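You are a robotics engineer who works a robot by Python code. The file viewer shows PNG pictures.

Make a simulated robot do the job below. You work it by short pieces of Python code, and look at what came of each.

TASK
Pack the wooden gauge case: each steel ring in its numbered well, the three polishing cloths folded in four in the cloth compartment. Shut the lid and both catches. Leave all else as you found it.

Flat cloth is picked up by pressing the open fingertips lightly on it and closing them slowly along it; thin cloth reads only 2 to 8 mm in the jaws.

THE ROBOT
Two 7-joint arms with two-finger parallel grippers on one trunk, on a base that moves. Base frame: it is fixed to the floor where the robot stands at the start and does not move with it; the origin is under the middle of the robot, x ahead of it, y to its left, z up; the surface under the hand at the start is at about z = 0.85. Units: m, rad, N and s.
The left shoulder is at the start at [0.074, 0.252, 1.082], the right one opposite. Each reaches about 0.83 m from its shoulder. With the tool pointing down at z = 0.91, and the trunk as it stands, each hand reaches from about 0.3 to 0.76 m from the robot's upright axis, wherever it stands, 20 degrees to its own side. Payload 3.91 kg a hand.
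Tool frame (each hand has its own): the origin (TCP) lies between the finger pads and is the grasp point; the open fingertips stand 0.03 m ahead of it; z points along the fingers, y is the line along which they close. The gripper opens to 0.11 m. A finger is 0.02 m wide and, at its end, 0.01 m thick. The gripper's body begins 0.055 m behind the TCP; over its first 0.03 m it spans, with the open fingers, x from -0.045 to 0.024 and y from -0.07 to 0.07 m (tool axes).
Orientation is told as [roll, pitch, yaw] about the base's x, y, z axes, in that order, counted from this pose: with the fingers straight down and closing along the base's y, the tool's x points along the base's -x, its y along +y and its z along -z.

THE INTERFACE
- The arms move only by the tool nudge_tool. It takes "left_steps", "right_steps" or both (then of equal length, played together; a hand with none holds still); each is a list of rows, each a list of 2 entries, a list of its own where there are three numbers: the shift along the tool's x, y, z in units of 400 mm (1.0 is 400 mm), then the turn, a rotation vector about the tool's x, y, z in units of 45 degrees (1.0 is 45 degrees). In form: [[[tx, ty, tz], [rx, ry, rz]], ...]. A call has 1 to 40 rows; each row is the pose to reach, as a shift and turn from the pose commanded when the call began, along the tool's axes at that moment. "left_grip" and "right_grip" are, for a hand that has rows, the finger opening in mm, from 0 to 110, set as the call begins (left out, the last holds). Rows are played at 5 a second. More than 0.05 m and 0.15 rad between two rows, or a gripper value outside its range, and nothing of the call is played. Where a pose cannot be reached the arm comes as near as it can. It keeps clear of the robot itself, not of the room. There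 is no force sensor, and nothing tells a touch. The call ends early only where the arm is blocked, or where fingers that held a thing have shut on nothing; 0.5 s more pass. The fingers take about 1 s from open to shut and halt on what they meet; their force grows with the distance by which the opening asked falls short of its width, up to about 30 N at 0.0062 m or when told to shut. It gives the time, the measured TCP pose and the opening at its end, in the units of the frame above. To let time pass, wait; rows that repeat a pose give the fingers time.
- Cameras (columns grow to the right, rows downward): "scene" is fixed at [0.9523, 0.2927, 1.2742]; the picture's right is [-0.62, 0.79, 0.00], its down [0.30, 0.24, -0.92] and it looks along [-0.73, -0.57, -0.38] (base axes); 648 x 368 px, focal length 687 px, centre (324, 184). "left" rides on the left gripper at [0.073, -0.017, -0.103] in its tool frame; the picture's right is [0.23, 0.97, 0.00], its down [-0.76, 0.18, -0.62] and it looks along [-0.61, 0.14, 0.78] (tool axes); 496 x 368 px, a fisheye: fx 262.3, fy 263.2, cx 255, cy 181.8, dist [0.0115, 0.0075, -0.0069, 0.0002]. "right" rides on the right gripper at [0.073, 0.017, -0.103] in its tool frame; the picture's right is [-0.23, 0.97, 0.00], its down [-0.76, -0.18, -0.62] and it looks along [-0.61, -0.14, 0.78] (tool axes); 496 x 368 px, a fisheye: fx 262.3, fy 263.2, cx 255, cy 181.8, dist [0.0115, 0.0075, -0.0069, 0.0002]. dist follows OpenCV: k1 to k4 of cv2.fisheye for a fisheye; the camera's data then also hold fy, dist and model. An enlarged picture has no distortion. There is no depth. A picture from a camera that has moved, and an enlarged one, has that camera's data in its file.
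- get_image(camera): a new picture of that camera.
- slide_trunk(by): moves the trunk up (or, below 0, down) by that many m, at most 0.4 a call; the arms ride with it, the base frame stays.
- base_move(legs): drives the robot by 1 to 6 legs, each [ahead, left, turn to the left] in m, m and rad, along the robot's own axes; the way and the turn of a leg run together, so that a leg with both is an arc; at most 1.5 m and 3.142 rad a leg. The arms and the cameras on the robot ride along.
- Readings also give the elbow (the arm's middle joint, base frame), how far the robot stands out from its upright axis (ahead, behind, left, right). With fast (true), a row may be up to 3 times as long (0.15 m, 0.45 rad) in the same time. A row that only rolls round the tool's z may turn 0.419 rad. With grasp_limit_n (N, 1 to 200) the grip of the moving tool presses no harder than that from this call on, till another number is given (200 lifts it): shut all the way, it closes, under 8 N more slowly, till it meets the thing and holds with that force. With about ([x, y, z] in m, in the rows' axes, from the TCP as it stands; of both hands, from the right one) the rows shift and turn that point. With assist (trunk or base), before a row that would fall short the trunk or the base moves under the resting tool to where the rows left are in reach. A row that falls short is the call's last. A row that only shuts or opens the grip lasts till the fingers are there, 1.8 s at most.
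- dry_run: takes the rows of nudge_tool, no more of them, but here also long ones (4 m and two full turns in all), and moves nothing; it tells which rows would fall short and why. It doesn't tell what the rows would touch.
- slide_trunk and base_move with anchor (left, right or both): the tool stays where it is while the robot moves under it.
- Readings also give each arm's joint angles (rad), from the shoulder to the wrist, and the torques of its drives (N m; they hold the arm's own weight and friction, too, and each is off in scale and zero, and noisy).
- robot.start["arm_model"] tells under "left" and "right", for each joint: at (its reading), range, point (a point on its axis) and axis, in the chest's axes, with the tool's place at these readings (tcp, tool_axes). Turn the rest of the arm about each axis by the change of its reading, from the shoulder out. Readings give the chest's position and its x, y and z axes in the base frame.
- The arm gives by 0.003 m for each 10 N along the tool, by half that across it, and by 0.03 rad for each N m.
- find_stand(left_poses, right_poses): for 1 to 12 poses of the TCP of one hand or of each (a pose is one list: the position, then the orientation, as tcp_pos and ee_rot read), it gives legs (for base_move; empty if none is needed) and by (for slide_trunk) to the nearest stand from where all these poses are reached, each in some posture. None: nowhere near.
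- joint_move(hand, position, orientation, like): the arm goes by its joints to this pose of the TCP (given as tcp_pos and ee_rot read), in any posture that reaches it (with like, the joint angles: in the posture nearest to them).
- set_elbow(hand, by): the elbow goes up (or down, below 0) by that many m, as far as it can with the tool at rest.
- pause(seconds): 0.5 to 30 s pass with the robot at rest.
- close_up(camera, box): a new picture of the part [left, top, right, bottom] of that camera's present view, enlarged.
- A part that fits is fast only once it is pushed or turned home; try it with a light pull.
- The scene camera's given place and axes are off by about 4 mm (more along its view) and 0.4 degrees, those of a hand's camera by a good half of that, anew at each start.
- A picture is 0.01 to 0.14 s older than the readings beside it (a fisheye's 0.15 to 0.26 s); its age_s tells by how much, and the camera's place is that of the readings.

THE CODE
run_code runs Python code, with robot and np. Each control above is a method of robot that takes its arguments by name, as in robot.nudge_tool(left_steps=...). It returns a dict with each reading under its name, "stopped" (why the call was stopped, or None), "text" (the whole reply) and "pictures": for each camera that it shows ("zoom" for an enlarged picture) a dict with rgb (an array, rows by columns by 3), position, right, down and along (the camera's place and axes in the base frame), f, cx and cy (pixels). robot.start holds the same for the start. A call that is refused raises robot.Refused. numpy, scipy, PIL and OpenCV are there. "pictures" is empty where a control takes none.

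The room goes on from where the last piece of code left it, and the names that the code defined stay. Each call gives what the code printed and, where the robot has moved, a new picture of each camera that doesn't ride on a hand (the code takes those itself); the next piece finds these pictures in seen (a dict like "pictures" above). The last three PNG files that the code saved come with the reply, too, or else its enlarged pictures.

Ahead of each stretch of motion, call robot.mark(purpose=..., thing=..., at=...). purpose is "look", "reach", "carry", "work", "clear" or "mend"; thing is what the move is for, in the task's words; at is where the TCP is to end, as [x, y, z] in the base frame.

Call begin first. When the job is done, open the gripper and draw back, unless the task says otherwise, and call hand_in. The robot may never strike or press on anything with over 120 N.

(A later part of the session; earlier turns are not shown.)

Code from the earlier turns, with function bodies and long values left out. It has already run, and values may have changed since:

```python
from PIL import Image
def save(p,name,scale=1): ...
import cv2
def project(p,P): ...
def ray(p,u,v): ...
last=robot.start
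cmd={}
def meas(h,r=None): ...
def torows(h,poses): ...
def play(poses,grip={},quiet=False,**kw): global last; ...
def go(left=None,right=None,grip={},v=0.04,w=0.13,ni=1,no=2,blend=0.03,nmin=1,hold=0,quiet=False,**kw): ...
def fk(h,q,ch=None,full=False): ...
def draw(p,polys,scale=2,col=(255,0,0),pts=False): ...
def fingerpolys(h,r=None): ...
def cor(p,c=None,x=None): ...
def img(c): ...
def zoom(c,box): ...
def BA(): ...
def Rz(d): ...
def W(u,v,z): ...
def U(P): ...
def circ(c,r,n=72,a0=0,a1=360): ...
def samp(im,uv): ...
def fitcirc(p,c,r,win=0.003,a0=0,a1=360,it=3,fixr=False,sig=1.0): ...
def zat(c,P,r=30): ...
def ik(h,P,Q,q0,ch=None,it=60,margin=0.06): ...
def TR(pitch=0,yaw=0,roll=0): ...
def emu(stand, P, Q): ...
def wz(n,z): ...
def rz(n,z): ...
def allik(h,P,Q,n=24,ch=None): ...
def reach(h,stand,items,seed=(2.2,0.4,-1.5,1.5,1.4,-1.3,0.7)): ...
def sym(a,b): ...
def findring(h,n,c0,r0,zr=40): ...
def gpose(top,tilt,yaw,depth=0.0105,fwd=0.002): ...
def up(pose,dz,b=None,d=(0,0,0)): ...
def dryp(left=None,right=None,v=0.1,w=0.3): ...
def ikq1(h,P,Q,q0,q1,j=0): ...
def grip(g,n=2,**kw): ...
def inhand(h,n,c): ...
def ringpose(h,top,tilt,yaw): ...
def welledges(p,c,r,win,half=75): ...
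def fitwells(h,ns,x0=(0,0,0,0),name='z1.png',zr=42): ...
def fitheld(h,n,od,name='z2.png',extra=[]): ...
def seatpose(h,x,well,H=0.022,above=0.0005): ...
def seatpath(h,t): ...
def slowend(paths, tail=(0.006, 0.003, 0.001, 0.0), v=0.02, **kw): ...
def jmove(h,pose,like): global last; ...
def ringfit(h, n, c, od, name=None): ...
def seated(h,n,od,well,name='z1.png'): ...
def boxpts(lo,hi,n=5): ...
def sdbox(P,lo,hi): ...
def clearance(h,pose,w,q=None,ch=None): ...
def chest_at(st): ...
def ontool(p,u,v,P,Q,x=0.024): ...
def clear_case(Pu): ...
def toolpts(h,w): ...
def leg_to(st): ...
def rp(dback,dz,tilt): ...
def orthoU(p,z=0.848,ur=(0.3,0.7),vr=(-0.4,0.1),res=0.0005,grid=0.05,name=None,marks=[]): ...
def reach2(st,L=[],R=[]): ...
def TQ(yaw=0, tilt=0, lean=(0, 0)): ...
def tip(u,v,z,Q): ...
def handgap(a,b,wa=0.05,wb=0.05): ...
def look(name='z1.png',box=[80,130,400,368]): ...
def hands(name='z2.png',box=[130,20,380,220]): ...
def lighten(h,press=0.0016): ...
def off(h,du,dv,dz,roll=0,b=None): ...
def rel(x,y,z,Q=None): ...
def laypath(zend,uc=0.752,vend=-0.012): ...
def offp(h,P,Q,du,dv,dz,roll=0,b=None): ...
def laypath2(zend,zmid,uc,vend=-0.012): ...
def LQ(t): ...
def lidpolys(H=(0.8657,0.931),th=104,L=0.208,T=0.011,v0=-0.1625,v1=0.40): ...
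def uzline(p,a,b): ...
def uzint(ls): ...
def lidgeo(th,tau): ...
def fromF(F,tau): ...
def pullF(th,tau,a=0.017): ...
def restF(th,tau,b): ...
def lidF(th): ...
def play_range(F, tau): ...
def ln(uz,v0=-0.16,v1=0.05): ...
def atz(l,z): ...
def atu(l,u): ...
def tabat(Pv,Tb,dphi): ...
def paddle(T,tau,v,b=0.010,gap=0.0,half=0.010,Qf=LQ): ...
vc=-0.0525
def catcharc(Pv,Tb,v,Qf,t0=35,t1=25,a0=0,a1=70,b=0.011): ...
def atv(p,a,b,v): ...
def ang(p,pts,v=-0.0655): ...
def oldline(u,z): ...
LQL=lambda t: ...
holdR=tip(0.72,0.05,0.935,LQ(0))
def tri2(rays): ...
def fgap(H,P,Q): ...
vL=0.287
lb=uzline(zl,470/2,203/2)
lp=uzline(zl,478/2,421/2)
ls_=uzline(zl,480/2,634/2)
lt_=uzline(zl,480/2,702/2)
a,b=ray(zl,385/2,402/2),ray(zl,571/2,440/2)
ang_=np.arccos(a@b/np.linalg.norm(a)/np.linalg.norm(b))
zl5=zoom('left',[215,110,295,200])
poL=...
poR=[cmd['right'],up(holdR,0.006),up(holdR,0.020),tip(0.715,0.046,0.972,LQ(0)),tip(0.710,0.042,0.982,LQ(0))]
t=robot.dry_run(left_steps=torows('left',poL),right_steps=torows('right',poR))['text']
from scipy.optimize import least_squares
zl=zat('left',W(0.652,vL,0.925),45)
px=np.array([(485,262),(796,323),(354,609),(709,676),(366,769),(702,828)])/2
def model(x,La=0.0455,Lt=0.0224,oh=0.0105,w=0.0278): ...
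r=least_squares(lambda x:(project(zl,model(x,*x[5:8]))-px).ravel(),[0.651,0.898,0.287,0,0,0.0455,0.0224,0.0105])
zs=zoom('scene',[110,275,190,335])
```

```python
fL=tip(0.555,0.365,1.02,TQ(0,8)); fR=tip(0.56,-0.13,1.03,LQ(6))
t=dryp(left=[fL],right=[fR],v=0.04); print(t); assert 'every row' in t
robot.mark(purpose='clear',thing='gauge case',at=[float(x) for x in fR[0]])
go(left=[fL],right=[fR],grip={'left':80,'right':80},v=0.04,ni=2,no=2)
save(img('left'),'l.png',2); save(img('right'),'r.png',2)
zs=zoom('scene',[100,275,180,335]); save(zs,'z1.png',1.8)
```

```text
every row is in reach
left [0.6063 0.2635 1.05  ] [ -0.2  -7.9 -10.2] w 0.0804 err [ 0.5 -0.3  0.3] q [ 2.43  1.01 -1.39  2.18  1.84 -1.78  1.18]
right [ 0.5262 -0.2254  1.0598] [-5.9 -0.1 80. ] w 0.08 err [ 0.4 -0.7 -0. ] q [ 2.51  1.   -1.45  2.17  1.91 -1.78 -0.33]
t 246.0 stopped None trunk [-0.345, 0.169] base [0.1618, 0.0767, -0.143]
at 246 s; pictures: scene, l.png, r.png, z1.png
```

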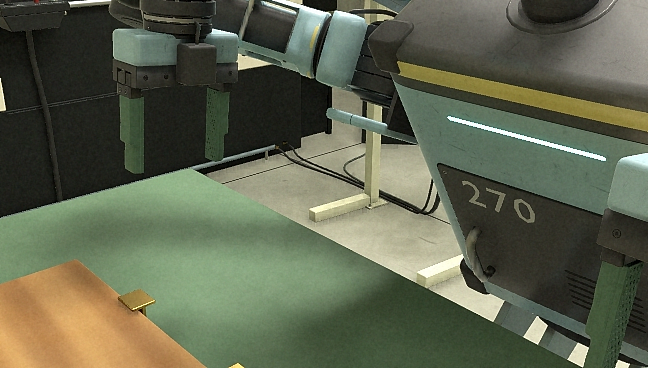

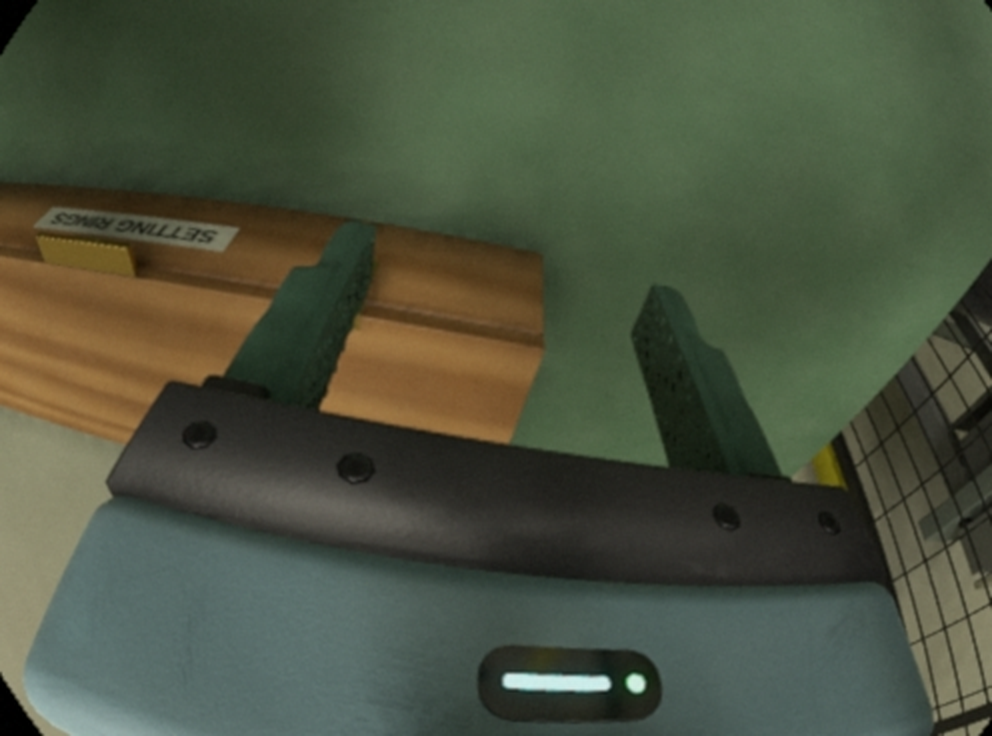

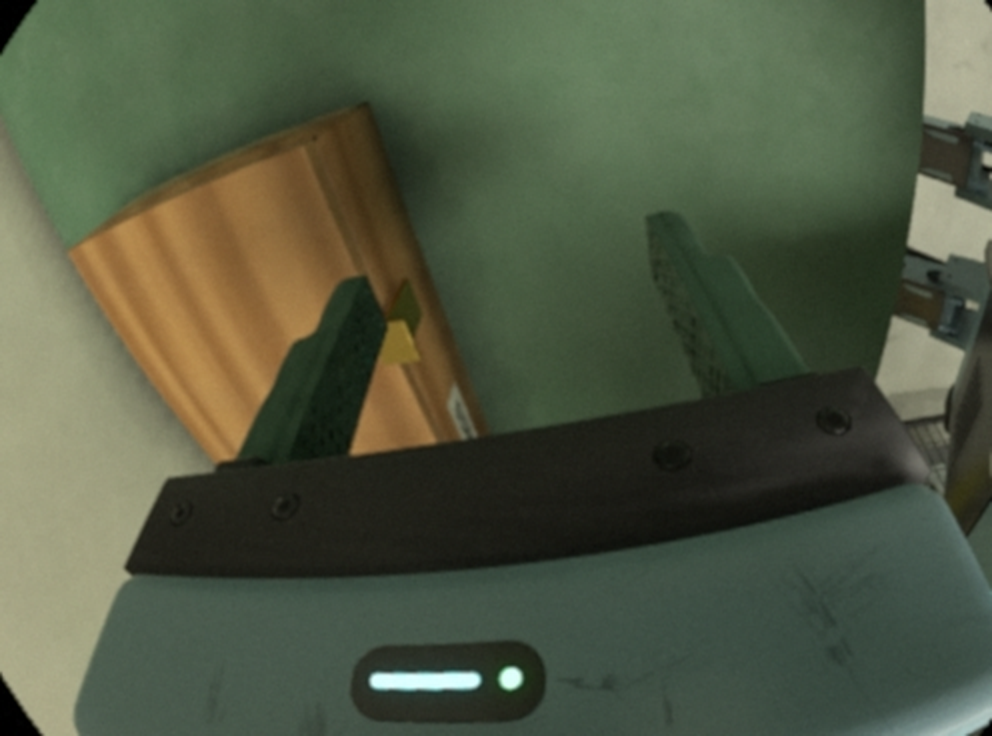

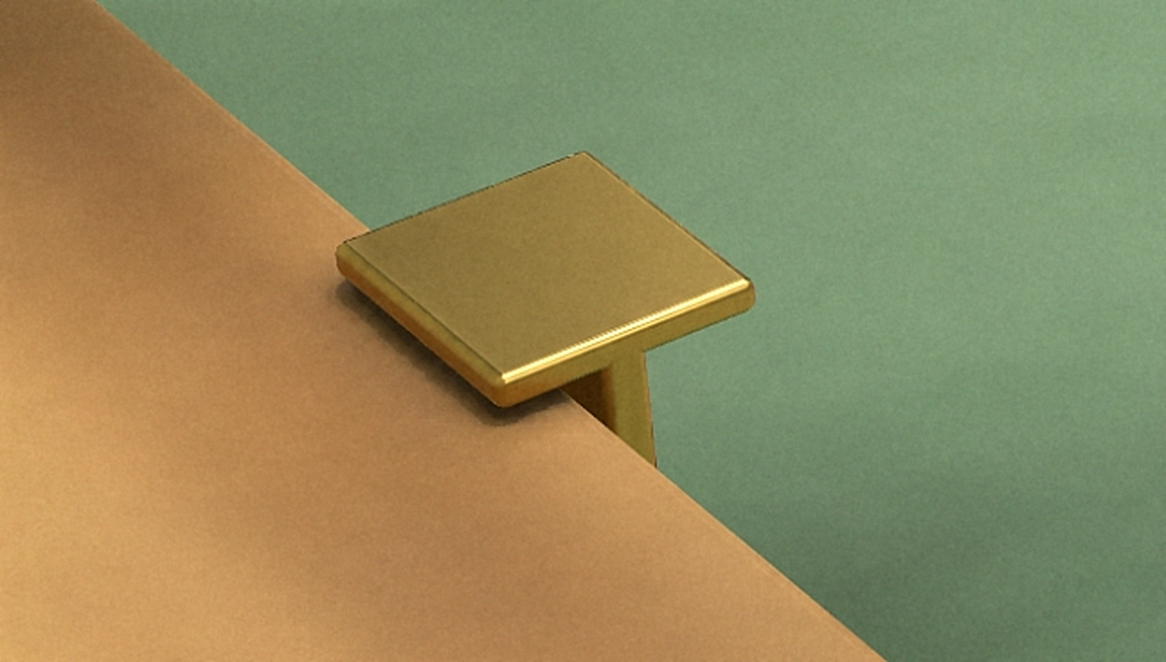

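```python
a,b=atv(zs,503/1.8,381/1.8,-0.039),atv(zs,748/1.8,283/1.8,-0.039); print(np.round(a,4),np.round(b,4),'right head tilt %.1f'%np.degrees(np.arctan2(a[2]-b[2],a[0]-b[0])))
zl=zat('left',W(0.652,vL+0.01,0.93),30)
M=model(r.x,*r.x[5:8]); im=draw(zl,[M[[0,1]],M[[2,3,5,4,2]]],2); Image.fromarray(im).save('z2.png') if 'Image' in globals() else cv2.imwrite('z2.png',im[:,:,::-1])
zr=zat('right',W(0.655,vc,0.925),35); save(zr,'z1.png',2)
```

```text
[ 0.6663 -0.039   0.9405] [ 0.6445 -0.039   0.9405] right head tilt 0.2
at 246 s; pictures: z2.png, z1.png
```

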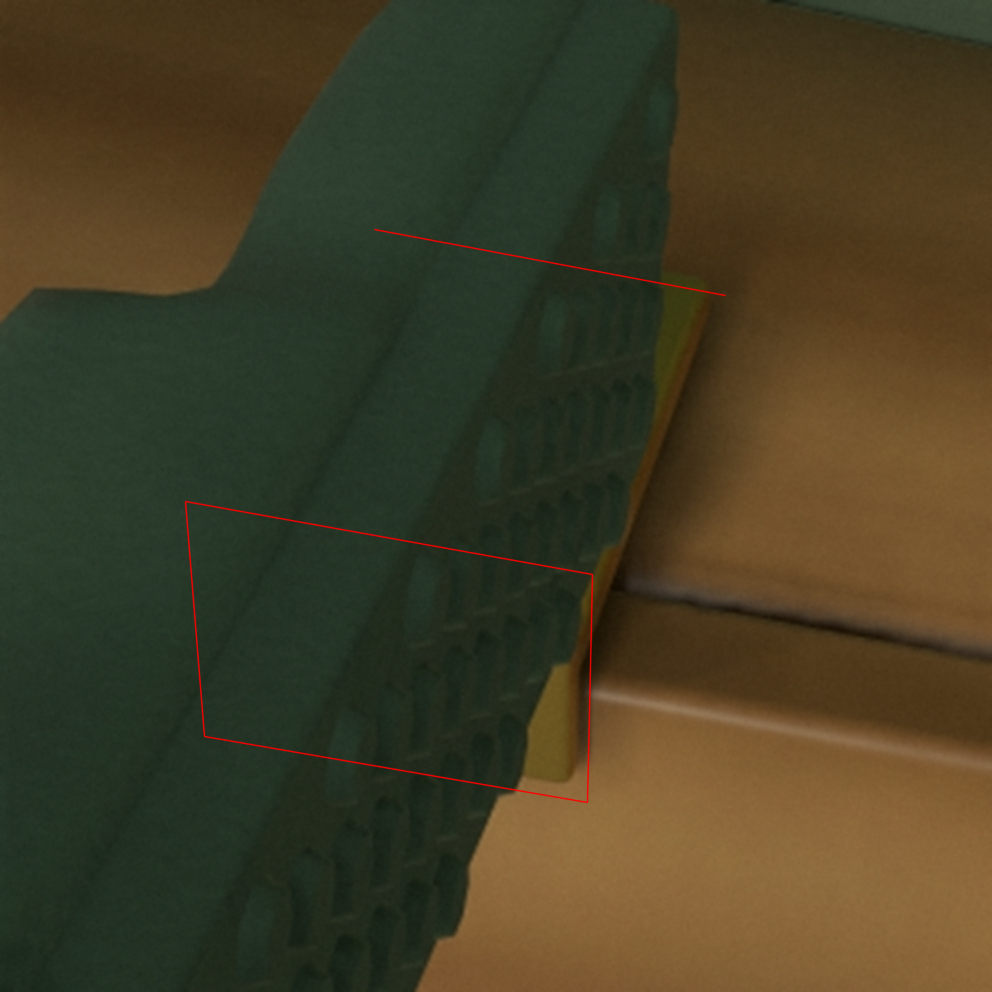

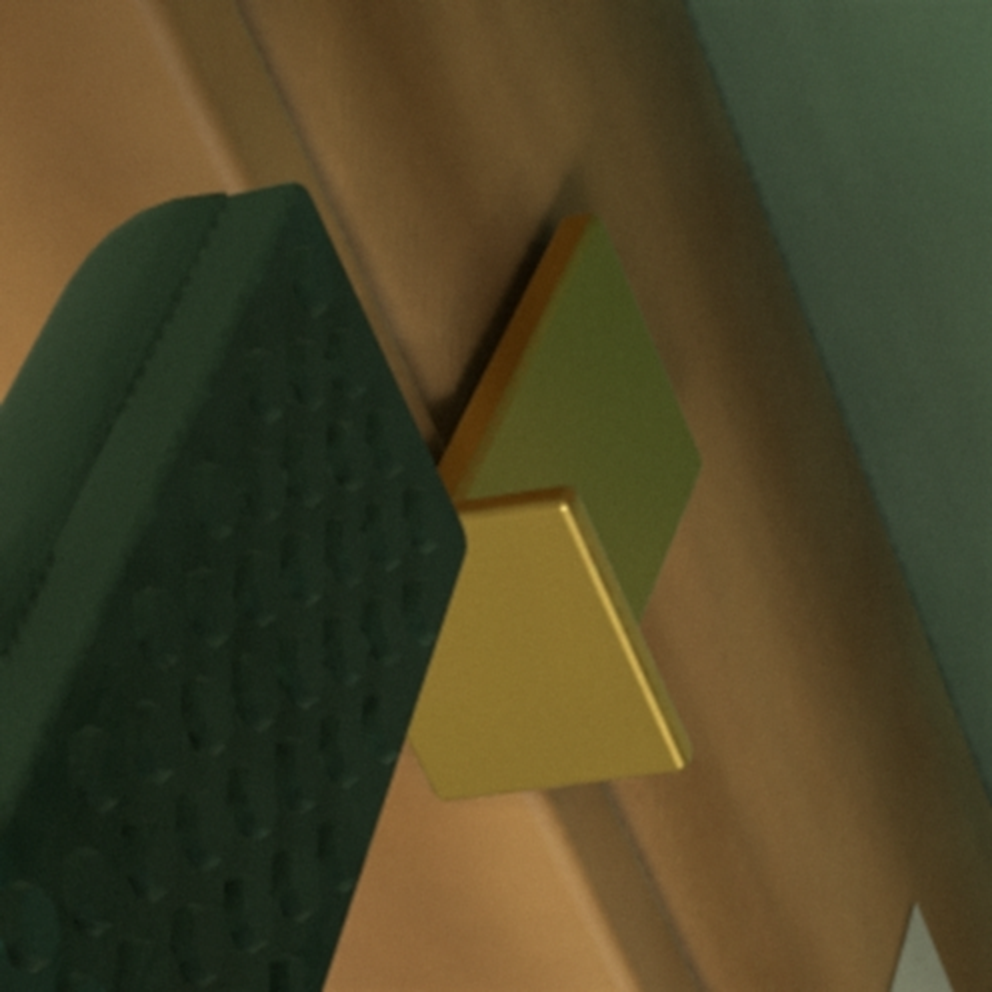

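Request:
hand_in()

```text
Handed in.
```

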